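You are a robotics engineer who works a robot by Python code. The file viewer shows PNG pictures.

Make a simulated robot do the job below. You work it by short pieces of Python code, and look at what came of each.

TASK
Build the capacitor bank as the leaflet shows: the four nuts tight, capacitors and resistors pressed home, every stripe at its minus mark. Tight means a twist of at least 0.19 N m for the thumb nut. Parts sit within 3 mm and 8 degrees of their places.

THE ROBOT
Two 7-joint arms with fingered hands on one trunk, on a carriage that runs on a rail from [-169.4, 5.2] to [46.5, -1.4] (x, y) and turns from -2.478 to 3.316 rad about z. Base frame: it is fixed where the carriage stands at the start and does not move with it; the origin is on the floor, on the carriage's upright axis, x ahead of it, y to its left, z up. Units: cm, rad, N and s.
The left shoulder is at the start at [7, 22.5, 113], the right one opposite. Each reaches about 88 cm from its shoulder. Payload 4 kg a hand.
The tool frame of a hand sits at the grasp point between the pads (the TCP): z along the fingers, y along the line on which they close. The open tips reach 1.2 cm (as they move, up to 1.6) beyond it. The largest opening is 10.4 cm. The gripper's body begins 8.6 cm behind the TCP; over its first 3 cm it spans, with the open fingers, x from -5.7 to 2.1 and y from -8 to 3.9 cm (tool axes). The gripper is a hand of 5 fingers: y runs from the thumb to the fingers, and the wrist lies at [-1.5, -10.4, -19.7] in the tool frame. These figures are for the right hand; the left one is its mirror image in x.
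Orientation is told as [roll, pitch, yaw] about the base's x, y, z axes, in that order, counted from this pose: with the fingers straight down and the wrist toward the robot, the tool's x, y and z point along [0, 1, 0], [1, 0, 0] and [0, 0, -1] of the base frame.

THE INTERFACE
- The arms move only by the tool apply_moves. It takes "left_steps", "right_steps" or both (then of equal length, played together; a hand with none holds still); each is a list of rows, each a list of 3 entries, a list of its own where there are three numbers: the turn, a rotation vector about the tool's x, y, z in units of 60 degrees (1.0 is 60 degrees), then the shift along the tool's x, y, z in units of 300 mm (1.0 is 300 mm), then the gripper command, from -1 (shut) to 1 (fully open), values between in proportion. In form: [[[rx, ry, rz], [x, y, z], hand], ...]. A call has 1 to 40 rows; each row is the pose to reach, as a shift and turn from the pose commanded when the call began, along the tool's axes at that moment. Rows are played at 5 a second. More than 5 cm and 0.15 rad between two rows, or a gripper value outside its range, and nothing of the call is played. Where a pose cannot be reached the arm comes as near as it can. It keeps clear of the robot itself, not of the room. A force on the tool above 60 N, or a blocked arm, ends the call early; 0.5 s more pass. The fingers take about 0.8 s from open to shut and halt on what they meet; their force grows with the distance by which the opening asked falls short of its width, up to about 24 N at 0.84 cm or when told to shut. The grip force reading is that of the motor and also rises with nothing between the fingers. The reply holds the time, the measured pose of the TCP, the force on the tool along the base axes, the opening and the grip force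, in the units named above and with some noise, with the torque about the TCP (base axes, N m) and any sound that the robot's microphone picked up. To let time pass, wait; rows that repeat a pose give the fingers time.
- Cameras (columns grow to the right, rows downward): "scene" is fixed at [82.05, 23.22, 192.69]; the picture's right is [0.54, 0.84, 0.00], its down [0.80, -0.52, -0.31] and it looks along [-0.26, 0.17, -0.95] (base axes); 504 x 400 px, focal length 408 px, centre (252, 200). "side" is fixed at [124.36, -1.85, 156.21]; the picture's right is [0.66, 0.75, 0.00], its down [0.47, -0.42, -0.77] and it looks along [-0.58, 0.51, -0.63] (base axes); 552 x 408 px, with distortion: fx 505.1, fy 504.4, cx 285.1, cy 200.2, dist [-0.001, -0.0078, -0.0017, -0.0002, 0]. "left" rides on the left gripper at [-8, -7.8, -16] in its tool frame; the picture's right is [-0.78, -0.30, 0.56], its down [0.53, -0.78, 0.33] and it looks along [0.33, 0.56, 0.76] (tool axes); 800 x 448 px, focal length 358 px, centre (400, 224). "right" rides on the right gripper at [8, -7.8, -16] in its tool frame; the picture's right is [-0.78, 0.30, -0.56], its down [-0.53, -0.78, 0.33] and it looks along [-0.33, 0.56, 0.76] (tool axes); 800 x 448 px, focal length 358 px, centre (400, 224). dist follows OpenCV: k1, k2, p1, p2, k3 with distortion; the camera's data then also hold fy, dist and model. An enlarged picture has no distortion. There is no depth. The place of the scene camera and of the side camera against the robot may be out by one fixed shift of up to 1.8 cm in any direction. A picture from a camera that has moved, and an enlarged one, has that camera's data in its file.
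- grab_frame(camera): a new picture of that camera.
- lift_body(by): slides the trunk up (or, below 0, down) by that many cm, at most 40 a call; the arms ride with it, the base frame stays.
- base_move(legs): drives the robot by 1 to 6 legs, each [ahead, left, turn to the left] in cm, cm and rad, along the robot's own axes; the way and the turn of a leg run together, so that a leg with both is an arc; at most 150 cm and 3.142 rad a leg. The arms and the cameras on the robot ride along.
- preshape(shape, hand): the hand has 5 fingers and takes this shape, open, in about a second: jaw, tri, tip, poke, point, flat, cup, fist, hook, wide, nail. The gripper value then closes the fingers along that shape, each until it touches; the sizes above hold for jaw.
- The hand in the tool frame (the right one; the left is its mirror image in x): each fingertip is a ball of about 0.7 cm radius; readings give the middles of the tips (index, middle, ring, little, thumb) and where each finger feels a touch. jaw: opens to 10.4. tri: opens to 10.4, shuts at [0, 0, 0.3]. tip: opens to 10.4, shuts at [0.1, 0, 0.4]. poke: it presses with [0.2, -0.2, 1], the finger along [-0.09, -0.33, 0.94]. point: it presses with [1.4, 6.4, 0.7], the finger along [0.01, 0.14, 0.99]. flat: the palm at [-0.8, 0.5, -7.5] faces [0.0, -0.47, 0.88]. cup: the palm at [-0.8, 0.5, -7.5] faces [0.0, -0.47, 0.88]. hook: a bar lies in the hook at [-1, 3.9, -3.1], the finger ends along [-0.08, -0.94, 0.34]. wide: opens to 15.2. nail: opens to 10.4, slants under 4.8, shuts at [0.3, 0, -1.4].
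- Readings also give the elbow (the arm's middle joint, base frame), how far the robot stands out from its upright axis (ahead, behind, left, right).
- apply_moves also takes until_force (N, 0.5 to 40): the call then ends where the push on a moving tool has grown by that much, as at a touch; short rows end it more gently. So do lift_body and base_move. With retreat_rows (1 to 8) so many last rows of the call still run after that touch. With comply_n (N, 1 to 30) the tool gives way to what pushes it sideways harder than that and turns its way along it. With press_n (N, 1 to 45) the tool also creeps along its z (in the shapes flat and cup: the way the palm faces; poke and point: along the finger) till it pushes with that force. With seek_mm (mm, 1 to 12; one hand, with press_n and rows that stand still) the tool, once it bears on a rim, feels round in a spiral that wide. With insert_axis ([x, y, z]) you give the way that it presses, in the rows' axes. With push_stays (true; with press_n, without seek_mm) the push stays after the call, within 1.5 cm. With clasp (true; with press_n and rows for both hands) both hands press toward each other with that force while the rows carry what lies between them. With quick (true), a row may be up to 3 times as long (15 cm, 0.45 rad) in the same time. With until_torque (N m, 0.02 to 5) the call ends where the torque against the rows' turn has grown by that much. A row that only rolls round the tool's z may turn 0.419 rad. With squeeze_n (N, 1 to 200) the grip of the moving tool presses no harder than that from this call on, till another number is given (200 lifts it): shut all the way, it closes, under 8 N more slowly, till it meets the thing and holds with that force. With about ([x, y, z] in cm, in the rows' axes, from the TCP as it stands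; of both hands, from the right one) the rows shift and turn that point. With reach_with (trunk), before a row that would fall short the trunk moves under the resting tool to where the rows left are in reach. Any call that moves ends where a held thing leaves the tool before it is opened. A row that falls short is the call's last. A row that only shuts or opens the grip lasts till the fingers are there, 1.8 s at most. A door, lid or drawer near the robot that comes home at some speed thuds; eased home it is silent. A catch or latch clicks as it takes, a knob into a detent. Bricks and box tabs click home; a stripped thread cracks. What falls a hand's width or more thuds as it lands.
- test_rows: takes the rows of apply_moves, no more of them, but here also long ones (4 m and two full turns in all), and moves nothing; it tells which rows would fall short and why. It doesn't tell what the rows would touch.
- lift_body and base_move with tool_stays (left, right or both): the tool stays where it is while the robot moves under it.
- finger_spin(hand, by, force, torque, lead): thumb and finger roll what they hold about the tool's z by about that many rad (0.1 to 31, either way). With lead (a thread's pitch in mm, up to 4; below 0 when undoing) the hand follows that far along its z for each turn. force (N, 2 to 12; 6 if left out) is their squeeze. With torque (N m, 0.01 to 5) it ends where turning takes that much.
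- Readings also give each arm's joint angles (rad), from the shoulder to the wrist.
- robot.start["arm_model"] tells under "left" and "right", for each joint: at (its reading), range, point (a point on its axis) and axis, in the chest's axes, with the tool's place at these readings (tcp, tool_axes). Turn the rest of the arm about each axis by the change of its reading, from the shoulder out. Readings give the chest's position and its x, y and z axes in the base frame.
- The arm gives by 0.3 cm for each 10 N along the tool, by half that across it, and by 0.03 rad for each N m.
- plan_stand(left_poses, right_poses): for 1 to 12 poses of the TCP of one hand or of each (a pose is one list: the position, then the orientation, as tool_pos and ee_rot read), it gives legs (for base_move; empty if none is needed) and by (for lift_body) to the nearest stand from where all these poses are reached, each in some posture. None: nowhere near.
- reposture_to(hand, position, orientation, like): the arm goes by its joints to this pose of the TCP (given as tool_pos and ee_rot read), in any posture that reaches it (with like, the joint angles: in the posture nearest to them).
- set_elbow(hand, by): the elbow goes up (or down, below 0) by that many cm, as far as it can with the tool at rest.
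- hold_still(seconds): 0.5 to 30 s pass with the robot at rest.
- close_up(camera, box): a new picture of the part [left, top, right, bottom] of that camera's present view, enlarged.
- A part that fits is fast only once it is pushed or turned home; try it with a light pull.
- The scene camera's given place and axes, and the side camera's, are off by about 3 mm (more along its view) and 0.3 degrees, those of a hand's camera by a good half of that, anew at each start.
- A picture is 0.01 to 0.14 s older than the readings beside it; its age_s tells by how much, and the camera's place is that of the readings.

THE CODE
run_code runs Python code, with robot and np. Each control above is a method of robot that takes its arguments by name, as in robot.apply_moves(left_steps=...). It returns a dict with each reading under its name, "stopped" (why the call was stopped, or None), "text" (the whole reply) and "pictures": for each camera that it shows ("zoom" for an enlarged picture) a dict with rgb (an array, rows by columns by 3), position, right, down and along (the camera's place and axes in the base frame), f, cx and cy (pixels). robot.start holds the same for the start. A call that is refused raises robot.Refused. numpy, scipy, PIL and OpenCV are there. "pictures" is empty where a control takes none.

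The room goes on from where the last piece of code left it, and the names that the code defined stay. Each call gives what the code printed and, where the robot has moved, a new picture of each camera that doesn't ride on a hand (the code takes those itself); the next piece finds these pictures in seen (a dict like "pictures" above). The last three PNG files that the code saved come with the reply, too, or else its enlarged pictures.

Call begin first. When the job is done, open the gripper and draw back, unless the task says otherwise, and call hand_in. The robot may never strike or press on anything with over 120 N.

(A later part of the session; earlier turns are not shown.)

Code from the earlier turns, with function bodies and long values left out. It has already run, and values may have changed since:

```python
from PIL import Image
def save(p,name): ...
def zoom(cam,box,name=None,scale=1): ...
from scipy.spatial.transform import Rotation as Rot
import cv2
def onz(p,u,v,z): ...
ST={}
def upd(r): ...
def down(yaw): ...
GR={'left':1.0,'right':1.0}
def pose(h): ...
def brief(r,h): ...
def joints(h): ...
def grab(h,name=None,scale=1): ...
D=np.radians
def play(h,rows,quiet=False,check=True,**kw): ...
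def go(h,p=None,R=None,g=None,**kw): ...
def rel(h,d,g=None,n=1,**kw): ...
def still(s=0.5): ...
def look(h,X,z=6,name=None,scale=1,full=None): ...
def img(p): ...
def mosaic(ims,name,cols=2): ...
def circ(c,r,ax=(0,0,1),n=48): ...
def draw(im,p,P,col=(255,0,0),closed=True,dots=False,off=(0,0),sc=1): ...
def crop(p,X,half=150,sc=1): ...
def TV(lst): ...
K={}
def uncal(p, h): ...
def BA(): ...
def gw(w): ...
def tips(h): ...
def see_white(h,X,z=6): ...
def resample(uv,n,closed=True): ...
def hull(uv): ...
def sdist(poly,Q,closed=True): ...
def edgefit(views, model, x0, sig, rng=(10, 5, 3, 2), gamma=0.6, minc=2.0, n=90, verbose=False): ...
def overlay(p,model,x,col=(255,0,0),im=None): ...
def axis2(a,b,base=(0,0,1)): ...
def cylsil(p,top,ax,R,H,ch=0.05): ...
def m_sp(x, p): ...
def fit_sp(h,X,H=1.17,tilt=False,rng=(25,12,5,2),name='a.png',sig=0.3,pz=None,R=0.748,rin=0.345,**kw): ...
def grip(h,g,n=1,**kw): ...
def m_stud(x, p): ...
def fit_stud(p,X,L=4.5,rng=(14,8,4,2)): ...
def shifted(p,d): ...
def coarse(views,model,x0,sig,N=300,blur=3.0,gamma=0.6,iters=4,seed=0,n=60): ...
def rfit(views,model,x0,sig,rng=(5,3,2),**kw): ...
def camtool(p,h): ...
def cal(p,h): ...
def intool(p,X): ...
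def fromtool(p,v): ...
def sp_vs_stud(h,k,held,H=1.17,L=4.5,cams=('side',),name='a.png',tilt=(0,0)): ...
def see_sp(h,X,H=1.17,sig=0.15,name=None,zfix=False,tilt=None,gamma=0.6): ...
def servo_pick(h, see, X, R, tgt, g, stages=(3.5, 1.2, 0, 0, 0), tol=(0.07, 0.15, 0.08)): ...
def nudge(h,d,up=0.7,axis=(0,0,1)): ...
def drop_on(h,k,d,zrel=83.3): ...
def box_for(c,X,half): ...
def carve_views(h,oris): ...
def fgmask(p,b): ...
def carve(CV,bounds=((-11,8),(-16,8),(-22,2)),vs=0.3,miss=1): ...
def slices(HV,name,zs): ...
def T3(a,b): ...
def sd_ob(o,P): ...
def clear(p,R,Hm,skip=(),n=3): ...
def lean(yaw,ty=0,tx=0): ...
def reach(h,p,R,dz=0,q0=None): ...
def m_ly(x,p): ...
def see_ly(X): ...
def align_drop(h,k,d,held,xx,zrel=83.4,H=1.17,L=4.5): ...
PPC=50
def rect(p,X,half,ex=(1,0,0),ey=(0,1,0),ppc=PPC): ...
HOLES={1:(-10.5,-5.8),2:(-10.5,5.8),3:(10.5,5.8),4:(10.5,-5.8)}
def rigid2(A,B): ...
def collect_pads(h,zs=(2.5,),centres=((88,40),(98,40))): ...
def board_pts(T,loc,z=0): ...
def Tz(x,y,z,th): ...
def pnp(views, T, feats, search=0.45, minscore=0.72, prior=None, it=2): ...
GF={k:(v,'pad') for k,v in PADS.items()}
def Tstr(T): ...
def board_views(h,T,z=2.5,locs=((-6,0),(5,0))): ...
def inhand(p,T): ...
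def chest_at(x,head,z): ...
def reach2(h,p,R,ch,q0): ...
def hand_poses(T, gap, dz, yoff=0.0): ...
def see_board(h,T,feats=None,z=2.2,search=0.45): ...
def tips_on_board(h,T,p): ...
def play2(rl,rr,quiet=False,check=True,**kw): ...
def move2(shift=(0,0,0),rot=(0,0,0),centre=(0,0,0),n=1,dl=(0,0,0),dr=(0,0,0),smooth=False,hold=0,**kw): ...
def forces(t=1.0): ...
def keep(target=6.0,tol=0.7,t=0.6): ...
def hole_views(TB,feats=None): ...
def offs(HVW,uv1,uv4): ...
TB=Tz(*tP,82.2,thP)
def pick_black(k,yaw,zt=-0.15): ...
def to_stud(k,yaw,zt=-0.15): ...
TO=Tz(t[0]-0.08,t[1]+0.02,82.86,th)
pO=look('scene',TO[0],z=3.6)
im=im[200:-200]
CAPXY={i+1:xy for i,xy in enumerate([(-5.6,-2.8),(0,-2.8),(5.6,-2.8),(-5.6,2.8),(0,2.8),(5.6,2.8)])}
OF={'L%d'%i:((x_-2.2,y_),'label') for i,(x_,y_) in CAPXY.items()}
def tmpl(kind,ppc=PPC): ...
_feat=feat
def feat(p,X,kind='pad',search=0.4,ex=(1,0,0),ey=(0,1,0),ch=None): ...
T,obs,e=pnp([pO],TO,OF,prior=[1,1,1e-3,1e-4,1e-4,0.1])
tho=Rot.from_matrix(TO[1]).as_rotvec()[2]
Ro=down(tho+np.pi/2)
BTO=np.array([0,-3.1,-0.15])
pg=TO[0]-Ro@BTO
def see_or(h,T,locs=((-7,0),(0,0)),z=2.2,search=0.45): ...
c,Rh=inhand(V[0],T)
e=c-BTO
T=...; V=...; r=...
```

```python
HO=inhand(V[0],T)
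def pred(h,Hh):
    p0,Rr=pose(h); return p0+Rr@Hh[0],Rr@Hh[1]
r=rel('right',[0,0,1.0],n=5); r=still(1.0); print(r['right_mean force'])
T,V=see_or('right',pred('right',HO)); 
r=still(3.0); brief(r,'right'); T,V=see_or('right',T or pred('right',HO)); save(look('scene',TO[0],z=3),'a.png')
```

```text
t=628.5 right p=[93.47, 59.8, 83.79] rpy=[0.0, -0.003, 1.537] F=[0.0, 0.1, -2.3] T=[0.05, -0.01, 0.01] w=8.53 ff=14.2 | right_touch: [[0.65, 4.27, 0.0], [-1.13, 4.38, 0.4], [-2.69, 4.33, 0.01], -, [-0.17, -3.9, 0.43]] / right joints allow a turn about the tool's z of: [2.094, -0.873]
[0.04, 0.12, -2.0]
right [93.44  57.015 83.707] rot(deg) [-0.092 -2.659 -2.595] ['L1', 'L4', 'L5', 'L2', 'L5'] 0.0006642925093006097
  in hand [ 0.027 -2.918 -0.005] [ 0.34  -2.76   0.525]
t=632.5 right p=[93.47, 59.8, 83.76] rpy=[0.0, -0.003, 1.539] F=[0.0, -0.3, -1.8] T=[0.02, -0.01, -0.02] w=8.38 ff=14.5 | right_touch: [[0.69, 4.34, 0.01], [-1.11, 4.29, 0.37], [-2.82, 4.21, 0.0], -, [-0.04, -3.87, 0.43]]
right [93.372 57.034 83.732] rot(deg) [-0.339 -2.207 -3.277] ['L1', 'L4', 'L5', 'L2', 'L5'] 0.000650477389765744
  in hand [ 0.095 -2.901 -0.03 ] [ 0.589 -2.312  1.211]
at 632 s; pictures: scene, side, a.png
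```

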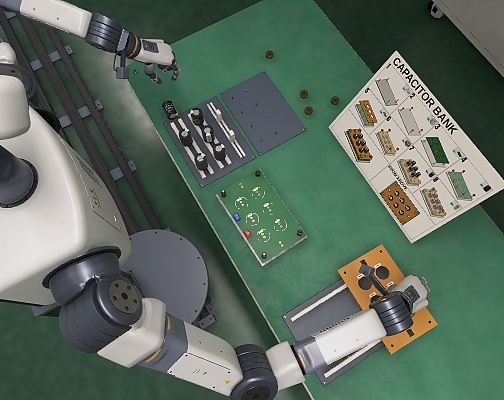

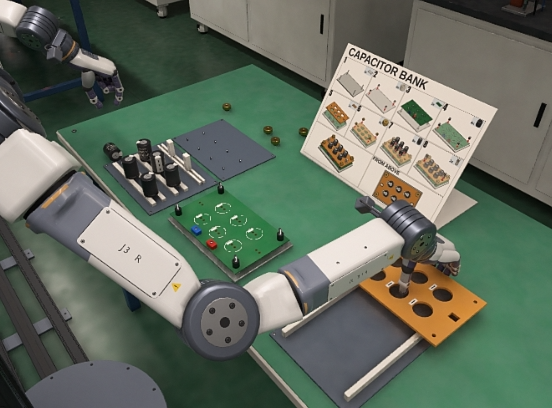

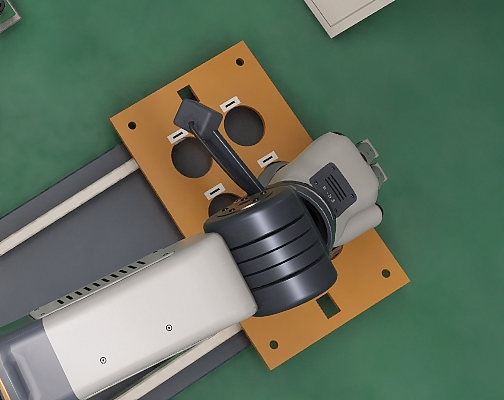

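```python
r=grip('right',-1,squeeze_n=200,n=4); 
for i in range(4):
    r=still(1.0); print(r['right_gripper_width'],r['right_finger_force'],r['right_mean force']); T,V=see_or('right',T)
brief(r,'right'); print(ST['right_fingertips'])
```

```text
t=633.5 right p=[93.47, 59.8, 83.77] rpy=[0.0, -0.003, 1.539] F=[-0.8, -0.3, -2.1] T=[0.05, 0.0, 0.04] w=8.31 ff=23.7 | right_touch: [[0.73, 4.38, 0.0], [-1.14, 4.32, 0.43], [-2.73, 4.29, 0.04], -, [0.0, -3.77, 0.43]] / right joints allow a turn about the tool's z of: [2.094, -0.873]
8.3 24.2 [-0.05, 0.05, -2.08]
right [93.395 57.08  83.708] rot(deg) [-0.186 -2.38  -2.989] ['L1', 'L4', 'L5', 'L2', 'L5'] 0.0006235020309613277
  in hand [ 0.074 -2.856 -0.005] [ 0.439 -2.482  0.921]
8.3 23.7 [-0.01, 0.13, -1.99]
right [93.394 57.08  83.708] rot(deg) [-0.184 -2.39  -2.989] ['L1', 'L4', 'L5', 'L2', 'L5'] 0.0006376291613119847
  in hand [ 0.074 -2.856 -0.006] [ 0.437 -2.491  0.921]
8.3 23.6 [-0.09, 0.11, -1.95]
right [93.394 57.079 83.708] rot(deg) [-0.185 -2.392 -2.99 ] ['L1', 'L4', 'L5', 'L2', 'L5'] 0.0006156395047357053
  in hand [ 0.074 -2.856 -0.006] [ 0.435 -2.495  0.921]
8.3 23.9 [-0.18, -0.06, -1.8]
right [93.384 57.085 83.707] rot(deg) [-0.209 -2.392 -3.125] ['L1', 'L4', 'L5', 'L2', 'L5'] 0.0006615485677449205
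  in hand [ 0.085 -2.85  -0.005] [ 0.458 -2.494  1.057]
t=637.5 right p=[93.47, 59.8, 83.76] rpy=[0.0, -0.003, 1.539] F=[-0.3, -0.7, -1.9] T=[0.04, -0.02, -0.02] w=8.30 ff=23.9 | right_touch: [[0.59, 4.46, 0.1], [-1.08, 4.33, 0.4], [-2.74, 4.23, 0.11], -, [0.13, -3.78, 0.4]]
[[0.61, 5.0, 0.58], [-1.12, 4.82, 0.37], [-2.71, 4.68, 0.1], [-4.25, 4.67, -1.32], [0.09, -4.34, 0.45]]
at 638 s; pictures: scene, side, 1415_zoom.png, 1418_zoom.png, 1419_zoom.png
```

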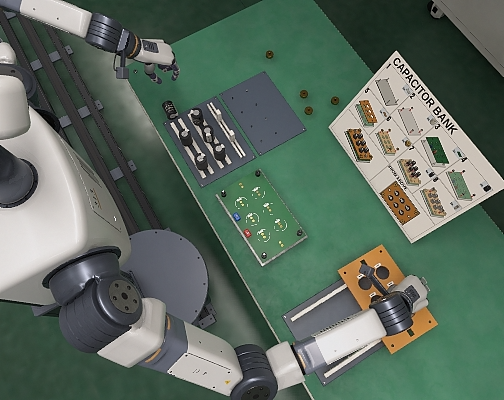

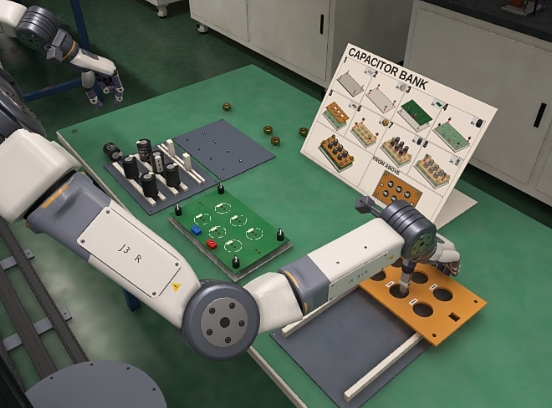

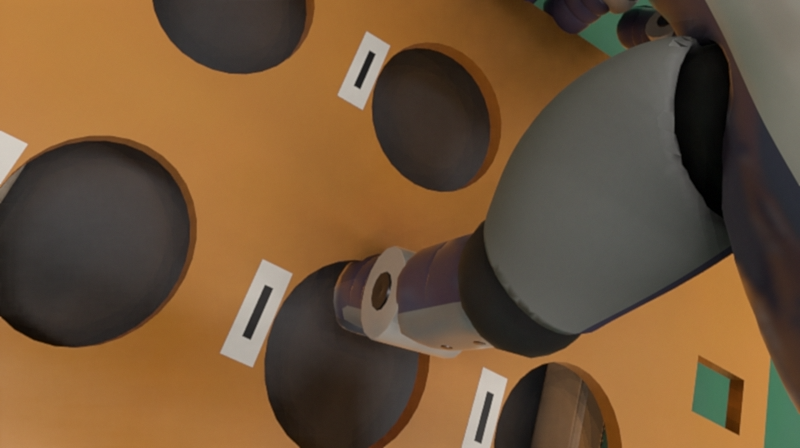

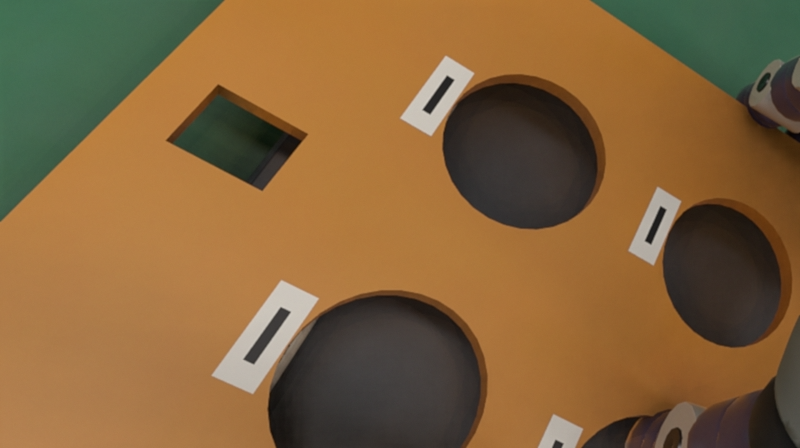

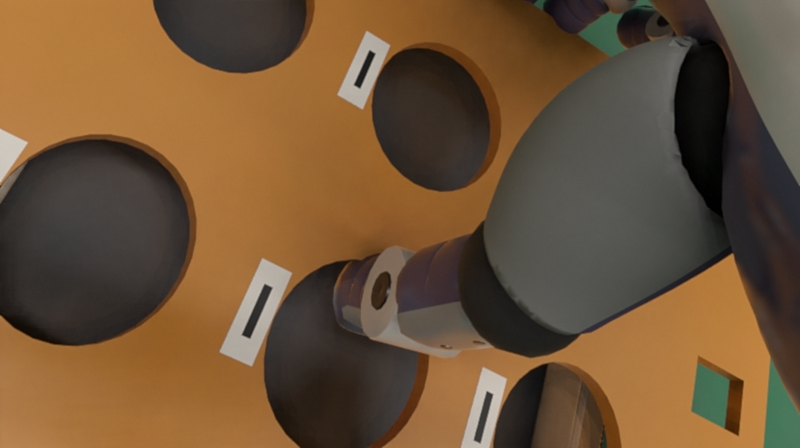

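```python
def move_obj(h,T,Tt,n=4,smooth=True,**kw):
    # move so that object pose T (as measured now) becomes Tt; relative move
    p0,Rr=pose(h); rv=Rot.from_matrix(Tt[1]@T[1].T).as_rotvec(); rows=[]
    for i in range(1,n+1):
        s=i/n
        if smooth: s=0.5-0.5*np.cos(np.pi*s)
        Q=Rot.from_rotvec(rv*s).as_matrix(); p=T[0]+Q@(p0-T[0])+s*(Tt[0]-T[0])
        rows.append([(Rr.T@rv*s/(np.pi/3)).tolist(),(Rr.T@(p-p0)/30).tolist(),GR[h]])
    return play(h,rows,**kw)
HO=inhand(V[0],T); thP=D(0.2); tP=np.array([56.58,41.88])
move_obj('right',T,Tz(93.3,55,89,thP),n=12,quiet=True); still()
T,V=see_or('right',pred('right',HO)); HO=inhand(V[0],T)
move_obj('right',T,Tz(*tP,89,thP),n=36); still()
T,V=see_or('right',pred('right',HO)); HO=inhand(V[0],T)
move_obj('right',T,Tz(*tP,86.6,thP),n=6); still(); joints('right')
def or_holes():
    global T,V,HO
    T,V=see_or('right',pred('right',HO)); HO=inhand(V[0],T); out={}; ims=[]; full=grab('right')
    for c,k in(('right',1),('right',2),('scene',4),('scene',3),('side',4)):
        X=board_pts(T,HOLES[k])[0]; p=crop(look(c,X,z=6,full=full if c=='right' else None),X,*((100,2) if c=='right' else (33,6))); im=img(p)
        draw(im,p,circ(X,0.36),(255,0,0)); draw(im,p,circ(K['s%dt'%k],0.205),(255,255,0)); ims.append(im); out[(c,k)]=(p,X)
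    mosaic(ims,'a.png',5); return out
OH=or_holes()
```

```text
right [93.154 54.77  88.937] rot(deg) [-0.419 -0.308 -0.318] ['L1', 'L4', 'L5', 'L2', 'L5'] 0.0005755282491908901
  in hand [ 0.082 -2.84   0.009] [ 0.615 -3.078  1.346]
t=648.0 right p=[56.67, 44.73, 88.91] rpy=[0.051, -0.014, 1.597] F=[0.2, -0.4, -1.2] T=[0.02, -0.01, 0.01] w=8.26 ff=23.8 | right_touch: [[0.58, 4.32, 0.18], [-1.27, 4.19, 0.35], [-2.67, 4.2, 0.14], -, [0.07, -3.9, 0.4]] / right joints allow a turn about the tool's z of: [1.047, -4.189]
right [56.64  41.726 88.779] rot(deg) [-0.099 -0.829  0.066] ['L1', 'L4', 'L5', 'L2', 'L5'] 0.0005618429454639989
  in hand [ 0.105 -2.898  0.029] [ 0.878 -3.935  1.46 ]
t=650.1 right p=[56.54, 44.82, 86.93] rpy=[0.065, -0.013, 1.605] F=[0.3, 0.6, -1.5] T=[0.05, 0.0, 0.04] w=8.28 ff=23.8 | right_touch: [[0.58, 4.31, 0.16], [-1.14, 4.18, 0.41], [-2.79, 4.19, 0.13], -, [0.01, -3.87, 0.4]] / right joints allow a turn about the tool's z of: [1.047, -4.189]
right q [ 0.175  0.363 -0.574  2.11   0.098 -1.452  0.63 ] margin [1.33 0.76 1.99 0.4  2.76 0.56 2.37] elbow [78.12, 10.87, 93.71] chest z 125.44
right [56.467 42.002 86.635] rot(deg) [-0.597 -1.444  0.36 ] ['L1', 'L4', 'L5', 'L2', 'L5'] 0.0004090998180431998
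  in hand [ 0.121 -2.913  0.043] [ 1.305 -5.236  1.583]
at 651 s; pictures: scene, side, a.png
```

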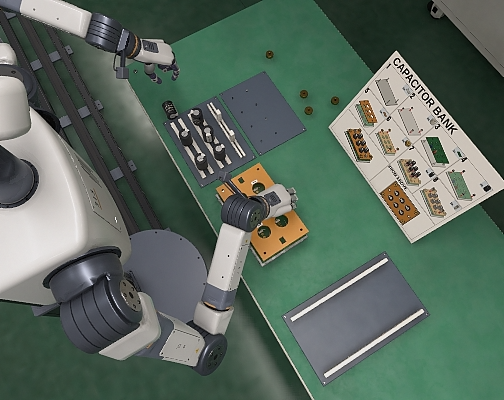

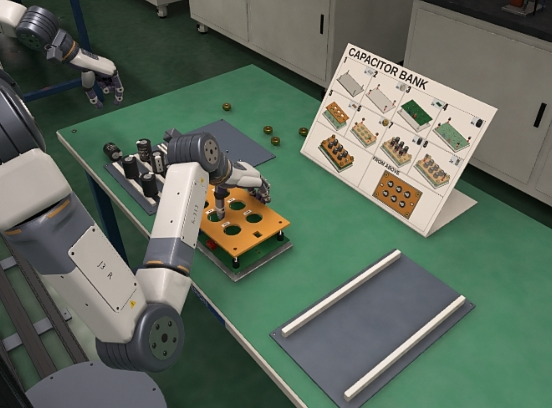

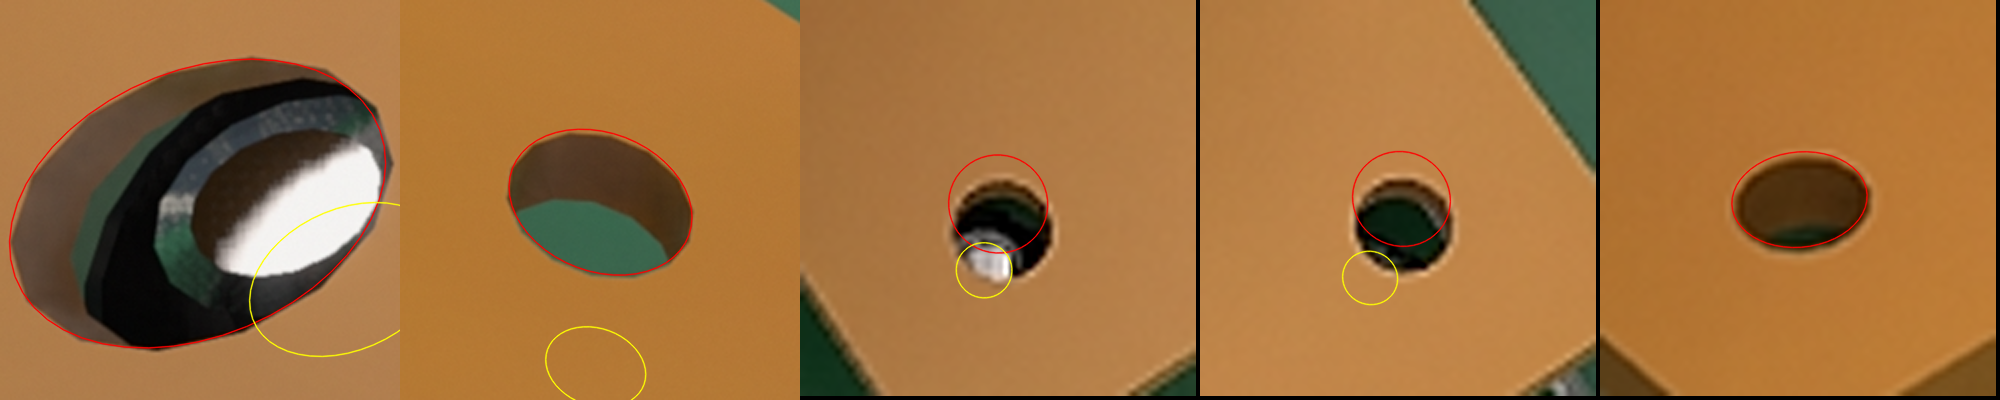

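```python
p,X=OH[('right',1)]; o1=onz(p,287,203,85.31)-X
p,X4=OH[('scene',4)]; o4=onz(p,188,256,85.31)-onz(p,202,230,X4[2]); print(o1,o4)
dth=(o4[1]-o1[1])/21; print(np.degrees(dth))
th_now=Rot.from_matrix(T[1]).as_rotvec()[2]
Rt=Rot.from_euler('z',th_now+0.7*dth).as_matrix()
c=np.r_[X[:2]+o1[:2],86.15]-Rt@np.array([-10.5,-5.8,0])
move_obj('right',T,(c,Rt),n=4); still()
OH=or_holes()
```

```text
[-0.087  0.034 -1.121] [-0.137  0.022 -1.65 ]
-0.03252963467664119
t=651.7 right p=[56.57, 44.89, 86.36] rpy=[0.088, -0.028, 1.606] F=[0.8, -0.4, -2.4] T=[0.04, 0.03, -0.03] w=8.27 ff=23.8 | right_touch: [[0.59, 4.31, 0.22], [-1.06, 4.24, 0.38], [-2.8, 4.2, 0.08], -, [-0.07, -3.93, 0.4]] / right joints allow a turn about the tool's z of: [1.222, -4.189]
right [56.595 42.09  86.237] rot(deg) [ 0.325 -0.71   0.31 ] ['L1', 'L4', 'L5', 'L2', 'L5'] 0.0003163850658477388
  in hand [ 0.111 -2.909  0.048] [ 1.286 -5.904  1.589]
at 652 s; pictures: scene, side, a.png
```

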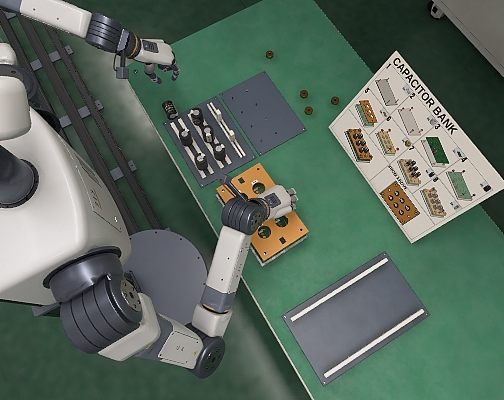

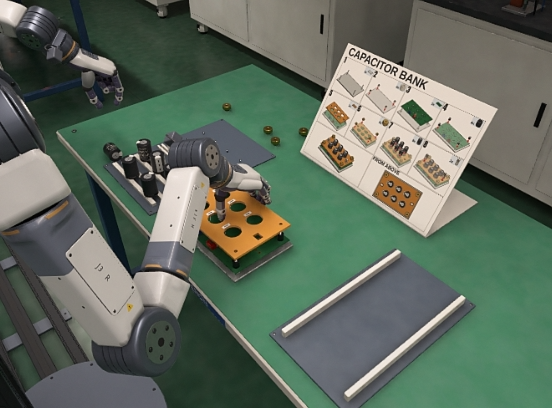

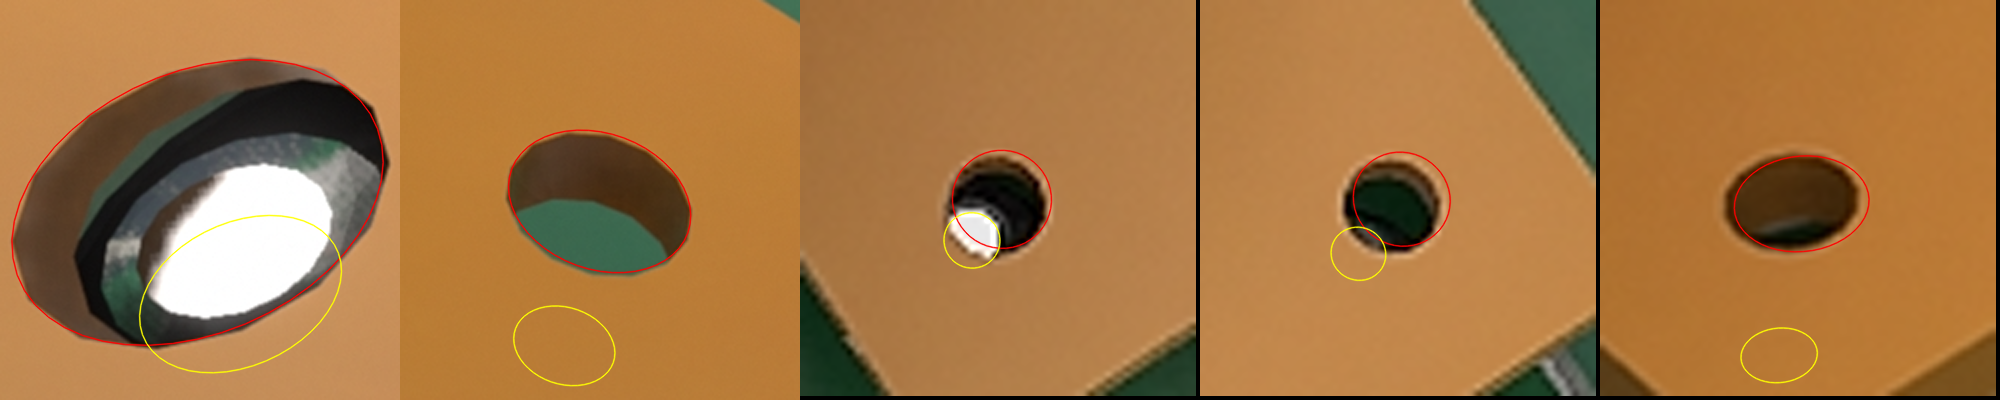

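```python
p,X=OH[('right',1)]; o1=onz(p,235,242,85.31)-X
p,X4=OH[('scene',4)]; o4=onz(p,173,234,85.31)-onz(p,197,207,X4[2]); print(o1,o4)
o=(2*o1+o4)/3
th_now=Rot.from_matrix(T[1]).as_rotvec()[2]
move_obj('right',T,Tz(T[0][0]+0.8*o[0],T[0][1]+0.8*o[1],86.05,th_now),n=3,quiet=True); still()
OH=or_holes()
```

```text
[-0.054 -0.071 -0.764] [-0.078 -0.124 -1.024]
right [56.451 41.894 86.021] rot(deg) [ 0.013 -0.379  1.01 ] ['L1', 'L4', 'L5', 'L2', 'L5'] 0.00045650543685989196
  in hand [ 0.062 -2.913  0.045] [ 1.273 -6.389  0.928]
at 654 s; pictures: scene, side, a.png
```

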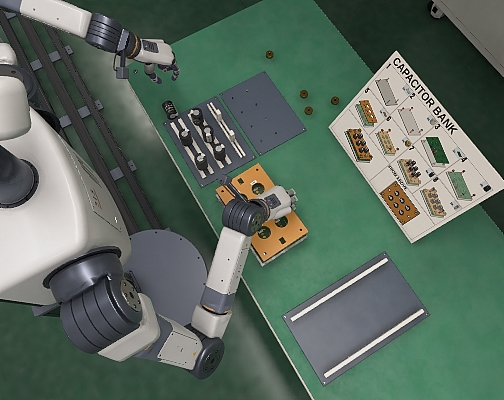

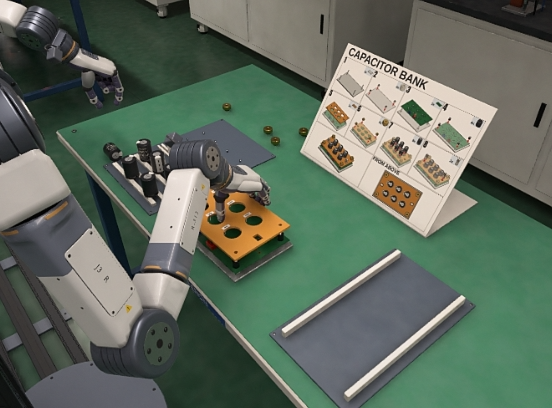

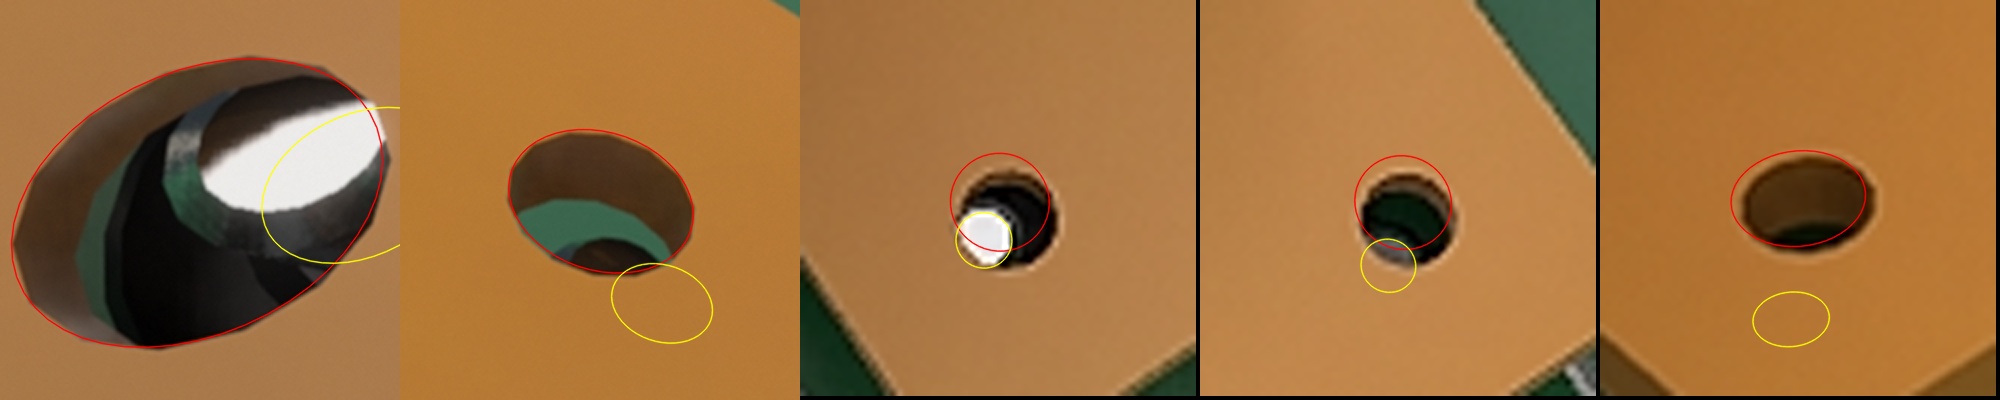

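```python
p,X=OH[('right',1)]; o1=onz(p,297,136,85.31)-X
p,X4=OH[('scene',4)]; o4=onz(p,186,236,85.31)-onz(p,208,220,X4[2]); print(o1,o4,np.degrees((o4[1]-o1[1])/21))
o=(o1+o4)/2; cn=board_pts(T,(0,-5.8))[0]
Rt=Rot.from_euler('z',D(0.3)).as_matrix(); c=np.r_[cn[:2]+o[:2],85.95]-Rt@np.array([0,-5.8,0])
move_obj('right',T,(c,Rt),n=3,quiet=True)
r=rel('right',[0,0,-0.9],n=6,until_force=3); r=still(0.8); print(r['right_mean force'])
OH=or_holes()
```

```text
[-0.093  0.197 -0.64 ] [-0.102 -0.1   -0.779] -0.8098146292139761
t=656.1 right p=[56.45, 44.9, 85.15] rpy=[0.11, -0.019, 1.592] F=[-0.4, -0.9, -1.8] T=[0.06, 0.01, -0.01] w=8.27 ff=23.8 | right_touch: [[0.53, 4.31, 0.17], [-1.1, 4.16, 0.38], [-2.71, 4.18, 0.08], -, [-0.04, -3.91, 0.33]] / right joints allow a turn about the tool's z of: [1.222, -4.189]
[-0.12, -0.11, -2.04]
right [56.366 42.019 85.097] rot(deg) [-0.162  0.619  0.056] ['L1', 'L4', 'L5', 'L2', 'L5'] 0.00042376640985852863
  in hand [ 0.077 -2.91   0.051] [ 1.276 -5.724  1.182]
at 657 s; pictures: scene, side, a.png
```

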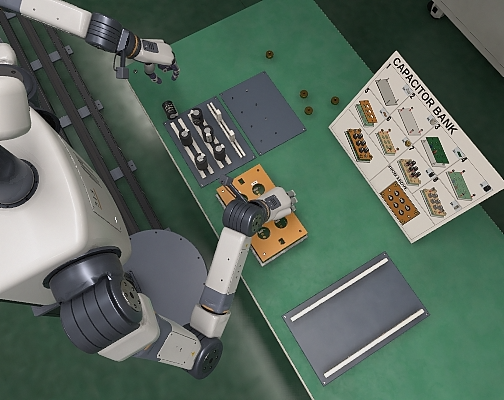

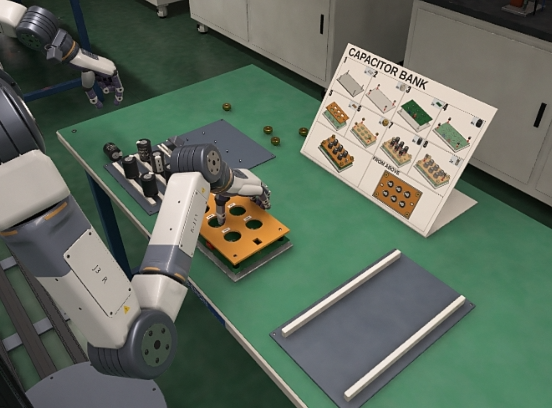

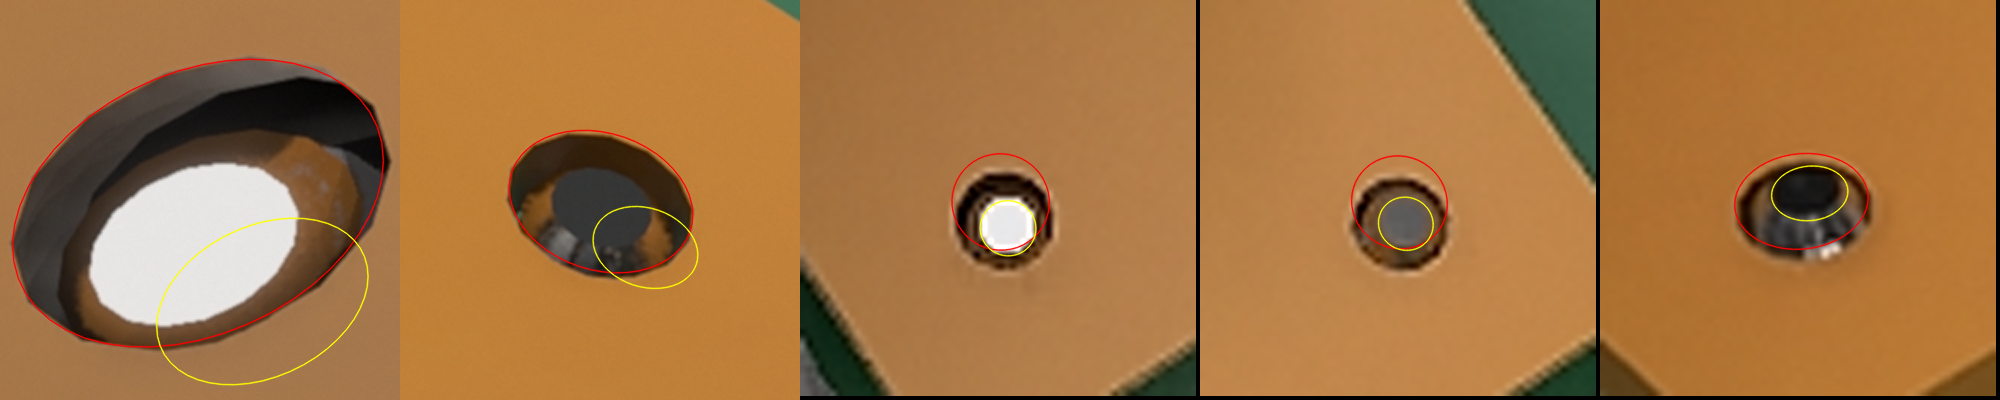

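```python
r=rel('right',[0,0,-1.2],n=8,until_force=3.5); r=still(0.8); print(r['right_mean force'])
T,V=see_or('right',pred('right',HO))
r=grip('right',gw(9.8)); r=still(0.5); brief(r,'right')
r=rel('right',[0,0,2.5],n=5,until_force=3); rel('right',[0,0,6]); still()
T,V=see_or('right',Tz(*tP,84.2,thP)); TOF=T
go('right',[92,30,100],down(D(90)),quiet=True); go('right',[92,13,95],down(D(100)),quiet=True)
look('side',TB[0]+[0,0,1],z=3.2,name='a.png',scale=2); look('scene',TB[0],z=3.2,name='b.png',scale=2)
```

```text
t=659.1 right p=[56.44, 44.74, 84.62] rpy=[0.108, -0.017, 1.592] F=[1.2, -3.1, 2.1] T=[-0.09, 0.0, 0.06] w=7.01 ff=24.2 STOP:stopped in row 8 (right hand): the force on the tool changed by as much as was asked; the commanded pose now lies on the row's line, as far along as the tool got | right_touch: [[0.6, 4.42, 0.38], [-1.13, 4.3, 0.4], [-2.72, 4.23, 0.0], -, [-0.02, -3.76, 0.33]] / right joints allow a turn about the tool's z of: [1.222, -4.014] / stopped in row 8 (right hand): the force on the tool changed by as much as was asked; the commanded pose now lies on the row's line, as far along as the tool got
[0.83, -1.45, 4.13]
right [56.569 41.993 84.223] rot(deg) [-0.393 -0.027  0.111] ['L1', 'L4', 'L5', 'L2', 'L5'] 0.0003614301336357424
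  in hand [ 0.005 -2.937  0.642] [ 1.68  -6.316  1.137]
t=662.6 right p=[56.37, 44.88, 85.21] rpy=[0.108, -0.023, 1.593] F=[-0.2, -0.7, 0.0] T=[-0.02, -0.03, 0.02] w=9.60 ff=0.1 | right joints allow a turn about the tool's z of: [1.222, -4.014]
t=663.1 right p=[56.41, 44.9, 85.22] rpy=[0.108, -0.023, 1.593] F=[0.8, 0.8, -0.1] T=[0.01, 0.0, 0.0] w=9.60 ff=0.1
t=664.5 right p=[56.55, 44.85, 86.78] rpy=[0.106, -0.022, 1.591] F=[0.3, -1.3, 0.2] T=[0.01, 0.01, -0.01] w=9.60 ff=0.0 | right joints allow a turn about the tool's z of: [1.222, -4.189]
t=665.4 right p=[56.5, 44.97, 92.78] rpy=[0.109, -0.023, 1.592] F=[0.4, 0.7, -0.1] T=[0.02, 0.0, 0.01] w=9.60 ff=0.0 | right joints allow a turn about the tool's z of: [0.873, -4.189]
right [56.411 41.964 84.234] rot(deg) [-0.073  0.019  0.163] ['L1', 'L2', 'L4', 'L5', 'L6', 'L1', 'L2', 'L4', 'L5', 'L6'] 0.0008096750471800988
  in hand [-0.748 -3.315  8.463] [ 1.488 -6.133  1.01 ]
at 670 s; pictures: scene, side, a.png, b.png
```

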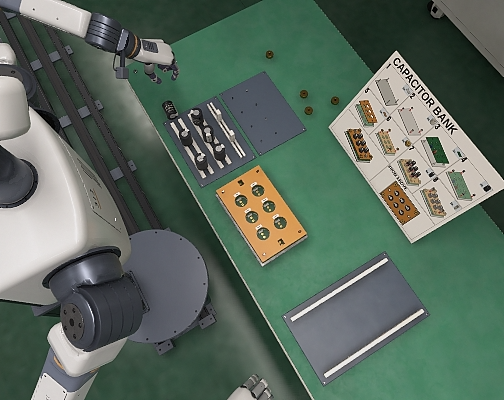

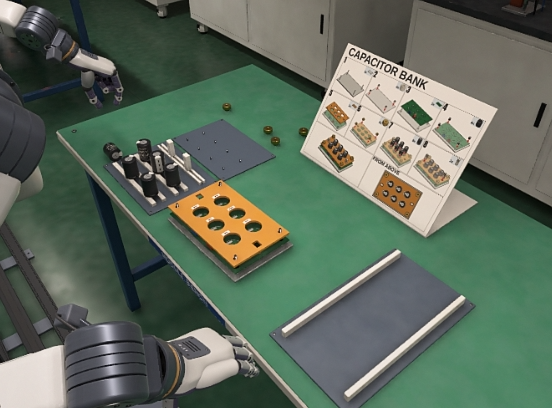

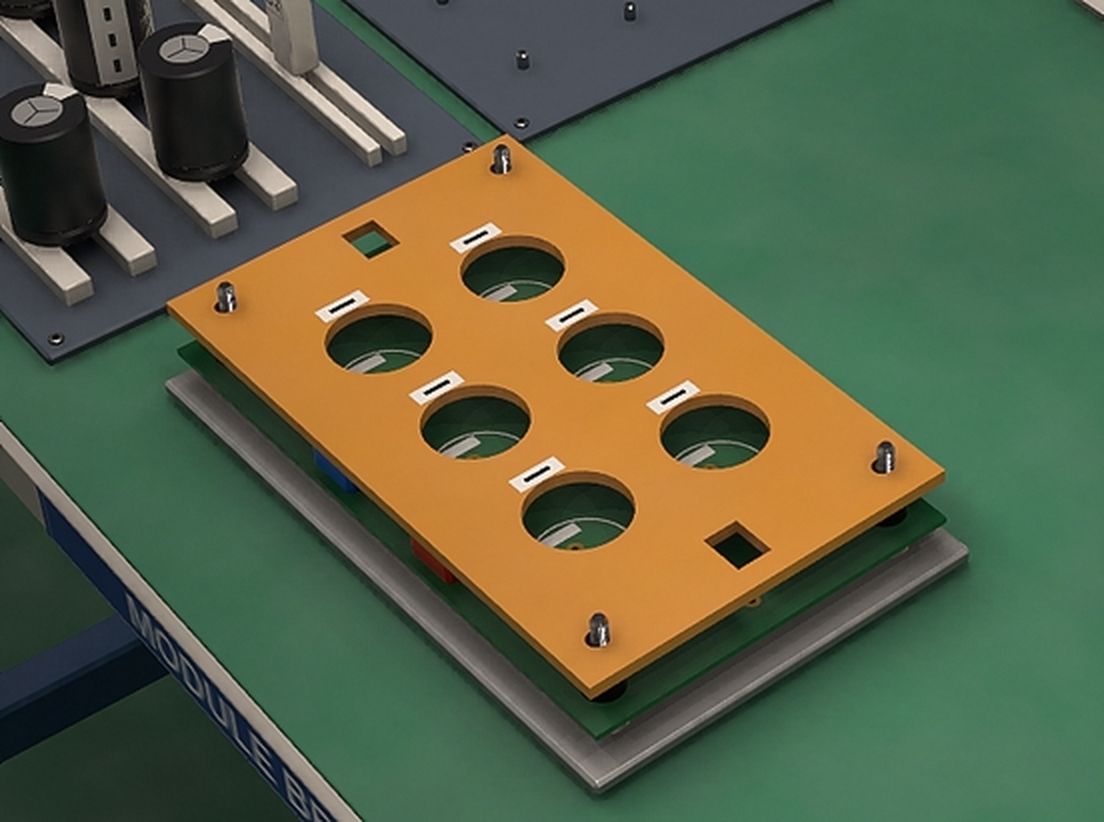

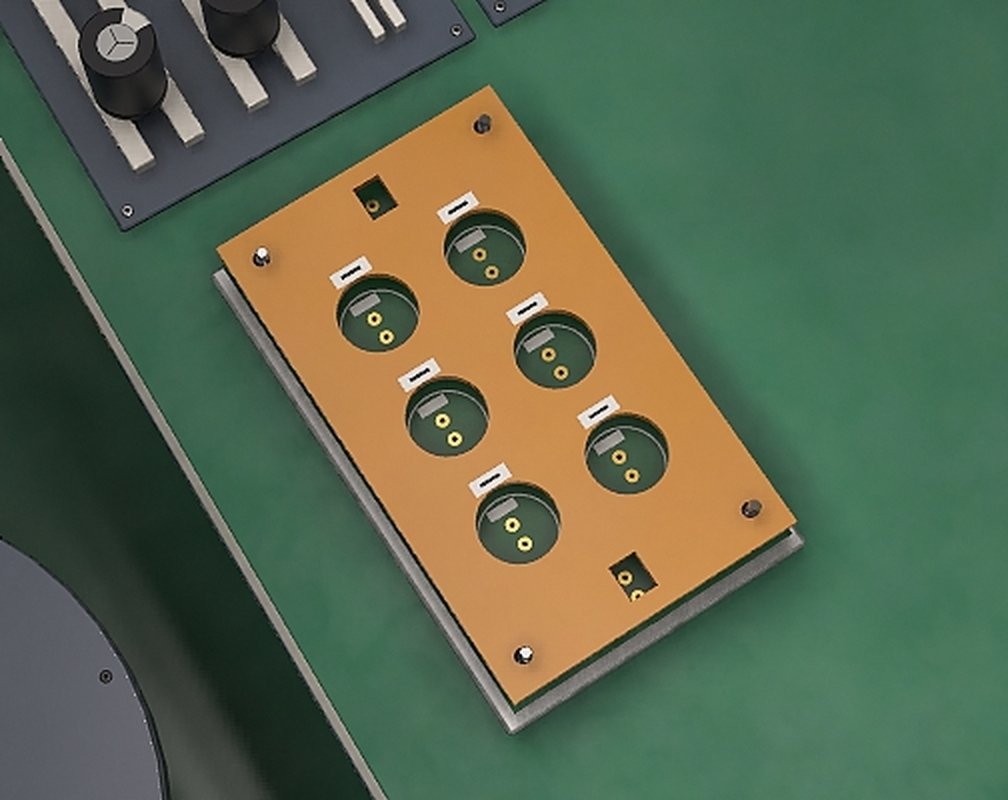

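```python
go('left',[35,48,100],down(D(55)),gw(3.8),quiet=True); go('left',[55,52,96],down(D(45)),quiet=True); still()
def two_boards(h,TOF):
    full=grab(h); V=[look(h,board_pts(TOF,l)[0],z=2.5,full=full) for l in((-5,0),(4,0))]
    To,obs,e=pnp(V,TOF,OF); print('orange',Tstr(To),len(obs),e)
    Tg,obs,e=pnp(V,(To[0]-[0,0,2.05],To[1]),GF,prior=[0.3,0.3,0.1,0.002,0.002,0.02]); print('green',Tg and Tstr(Tg),[o[3] for o in obs],e)
    if Tg: print('green in orange',To[1].T@(Tg[0]-To[0]),np.degrees(Rot.from_matrix(To[1].T@Tg[1]).as_rotvec()))
    return To,Tg,V
To,Tg,V=two_boards('left',TOF); mosaic([img(v) for v in V],'a.png')
nS=cal(zoom('side',[215,90,320,150]),'side'); nC=cal(zoom('scene',[255,40,350,120]),'scene')
mosaic([cv2.resize(img(p),None,fx=1.5,fy=1.5,interpolation=cv2.INTER_CUBIC) for p in(nS,nC)],'b.png')
```

```text
orange [56.46  41.718 84.238] rot(deg) [0.057 0.045 0.208] 5 0.0011839957076555986
green [56.516 41.755 82.127] rot(deg) [0.057 0.048 0.229] ['p2a', 'p2b', 'p3a', 'p4a', 'p4b', 'p5a', 'p5b', 'p2b', 'p3a', 'p3b', 'p5a', 'p5b', 'p6a', 'p6b'] 0.001571174589549597
green in orange [ 0.058  0.035 -2.111] [-0.     0.003  0.021]
at 675 s; pictures: scene, side, a.png, b.png
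```

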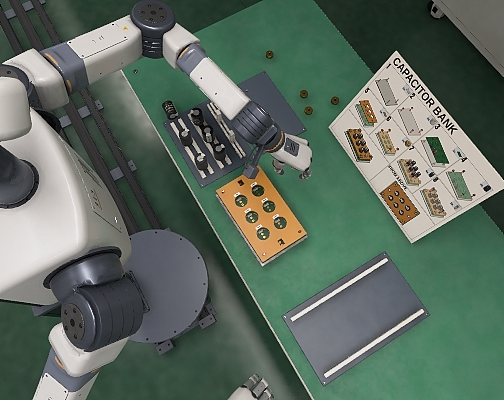

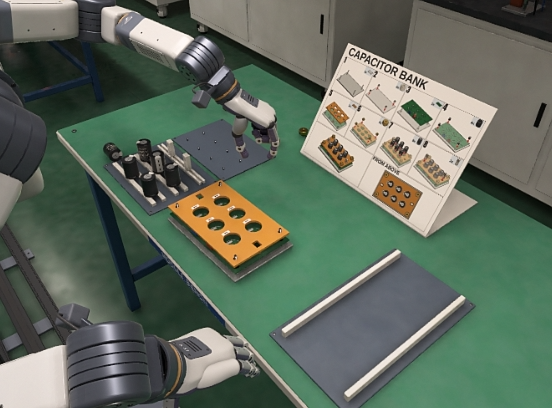

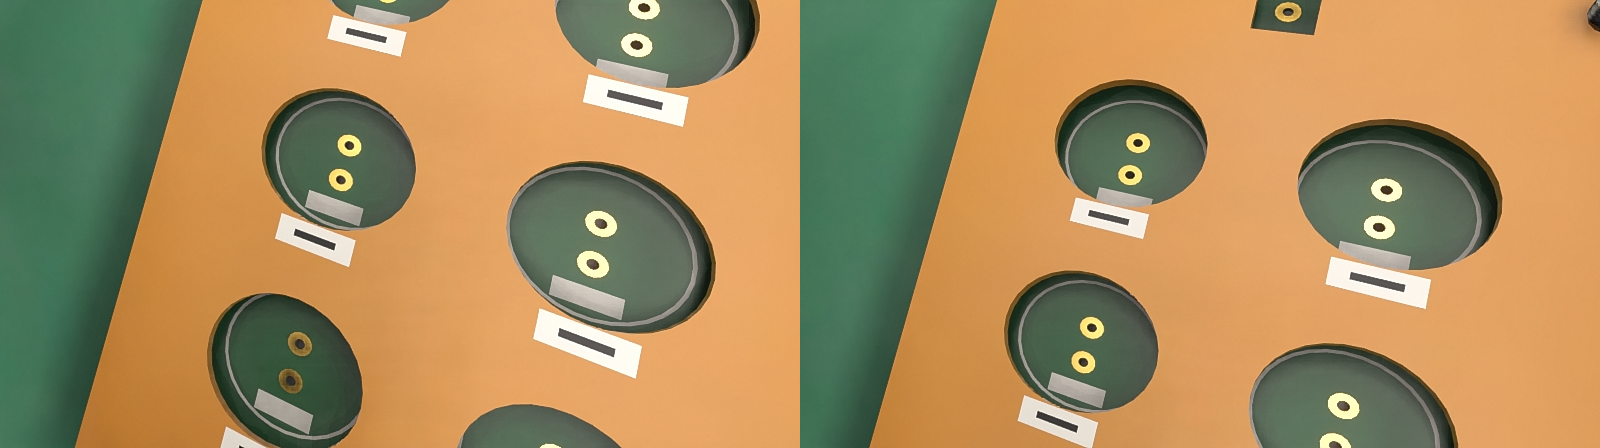

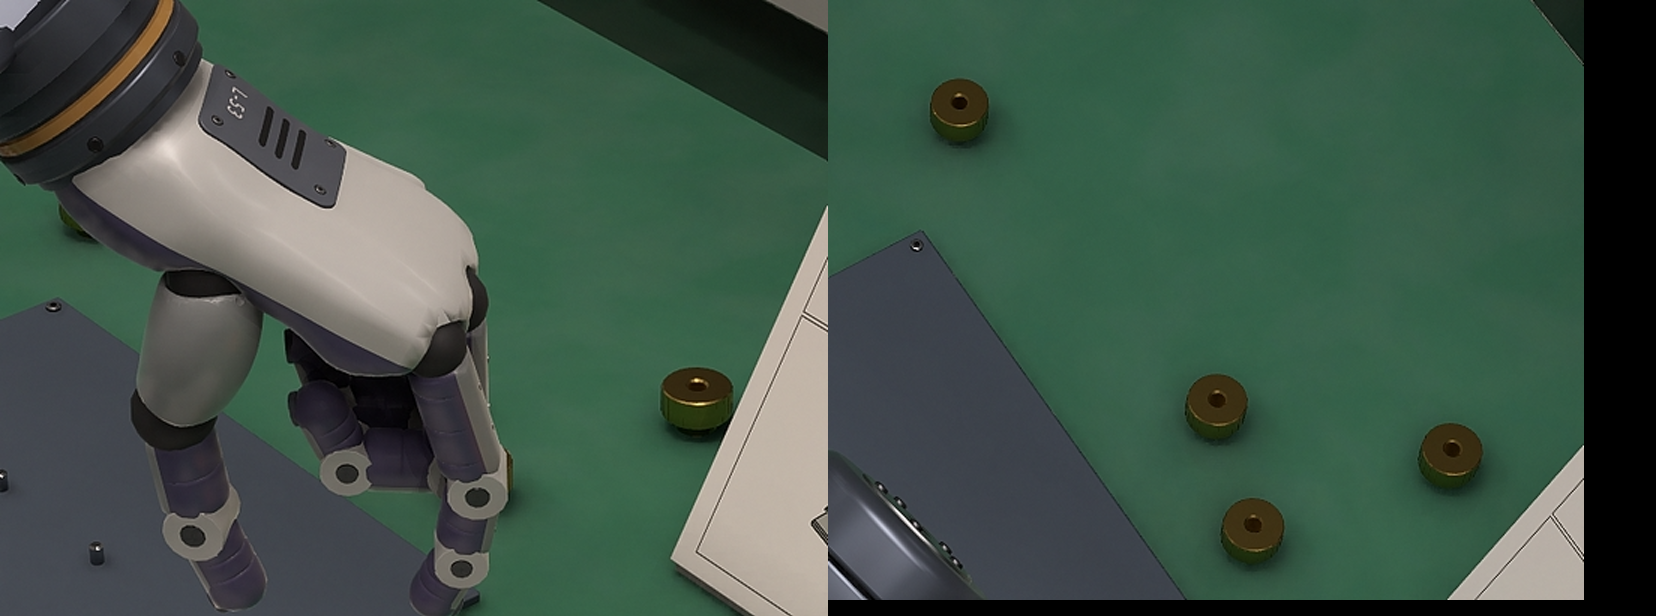

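```python
go('left',[26,66,95],down(D(60))); still(); joints('left')
nS=cal(zoom('side',[215,90,320,150]),'side')
ZN=82.0
for k,uv in {'n1':(131,103),'n2':(389,399),'n3':(425,524),'n4':(623,448)}.items(): K[k]=onz(nC,uv[0]/1.5,uv[1]/1.5,ZN); print(k,K[k])
full=grab('left')
NV=[look('left',K[k]-[0,0,0.8],z=6,full=full) for k in('n2','n3','n4')]
mosaic([img(v) for v in NV]+[img(crop(look('side',K['n3']),K['n3'],70,3))],'a.png')
```

```text
t=678.3 left p=[25.83, 65.84, 95.38] rpy=[0.003, -0.001, 1.051] F=[0.0, -0.3, 0.3] T=[-0.03, -0.03, 0.05] w=3.81 ff=0.0 | left joints allow a turn about the tool's z of: [1.396, -2.618]
left q [ 1.319  0.801 -1.496  1.457  1.244 -0.815  0.264] margin [1.65 1.2  1.07 1.06 1.62 1.19 2.74] elbow [0.2, 32.37, 119.24] chest z 125.37
n1 [12.879 73.668 82.   ]
n2 [30.939 74.58  82.   ]
n3 [36.576 72.437 82.   ]
n4 [38.067 81.363 82.   ]
at 679 s; pictures: scene, side, a.png
```

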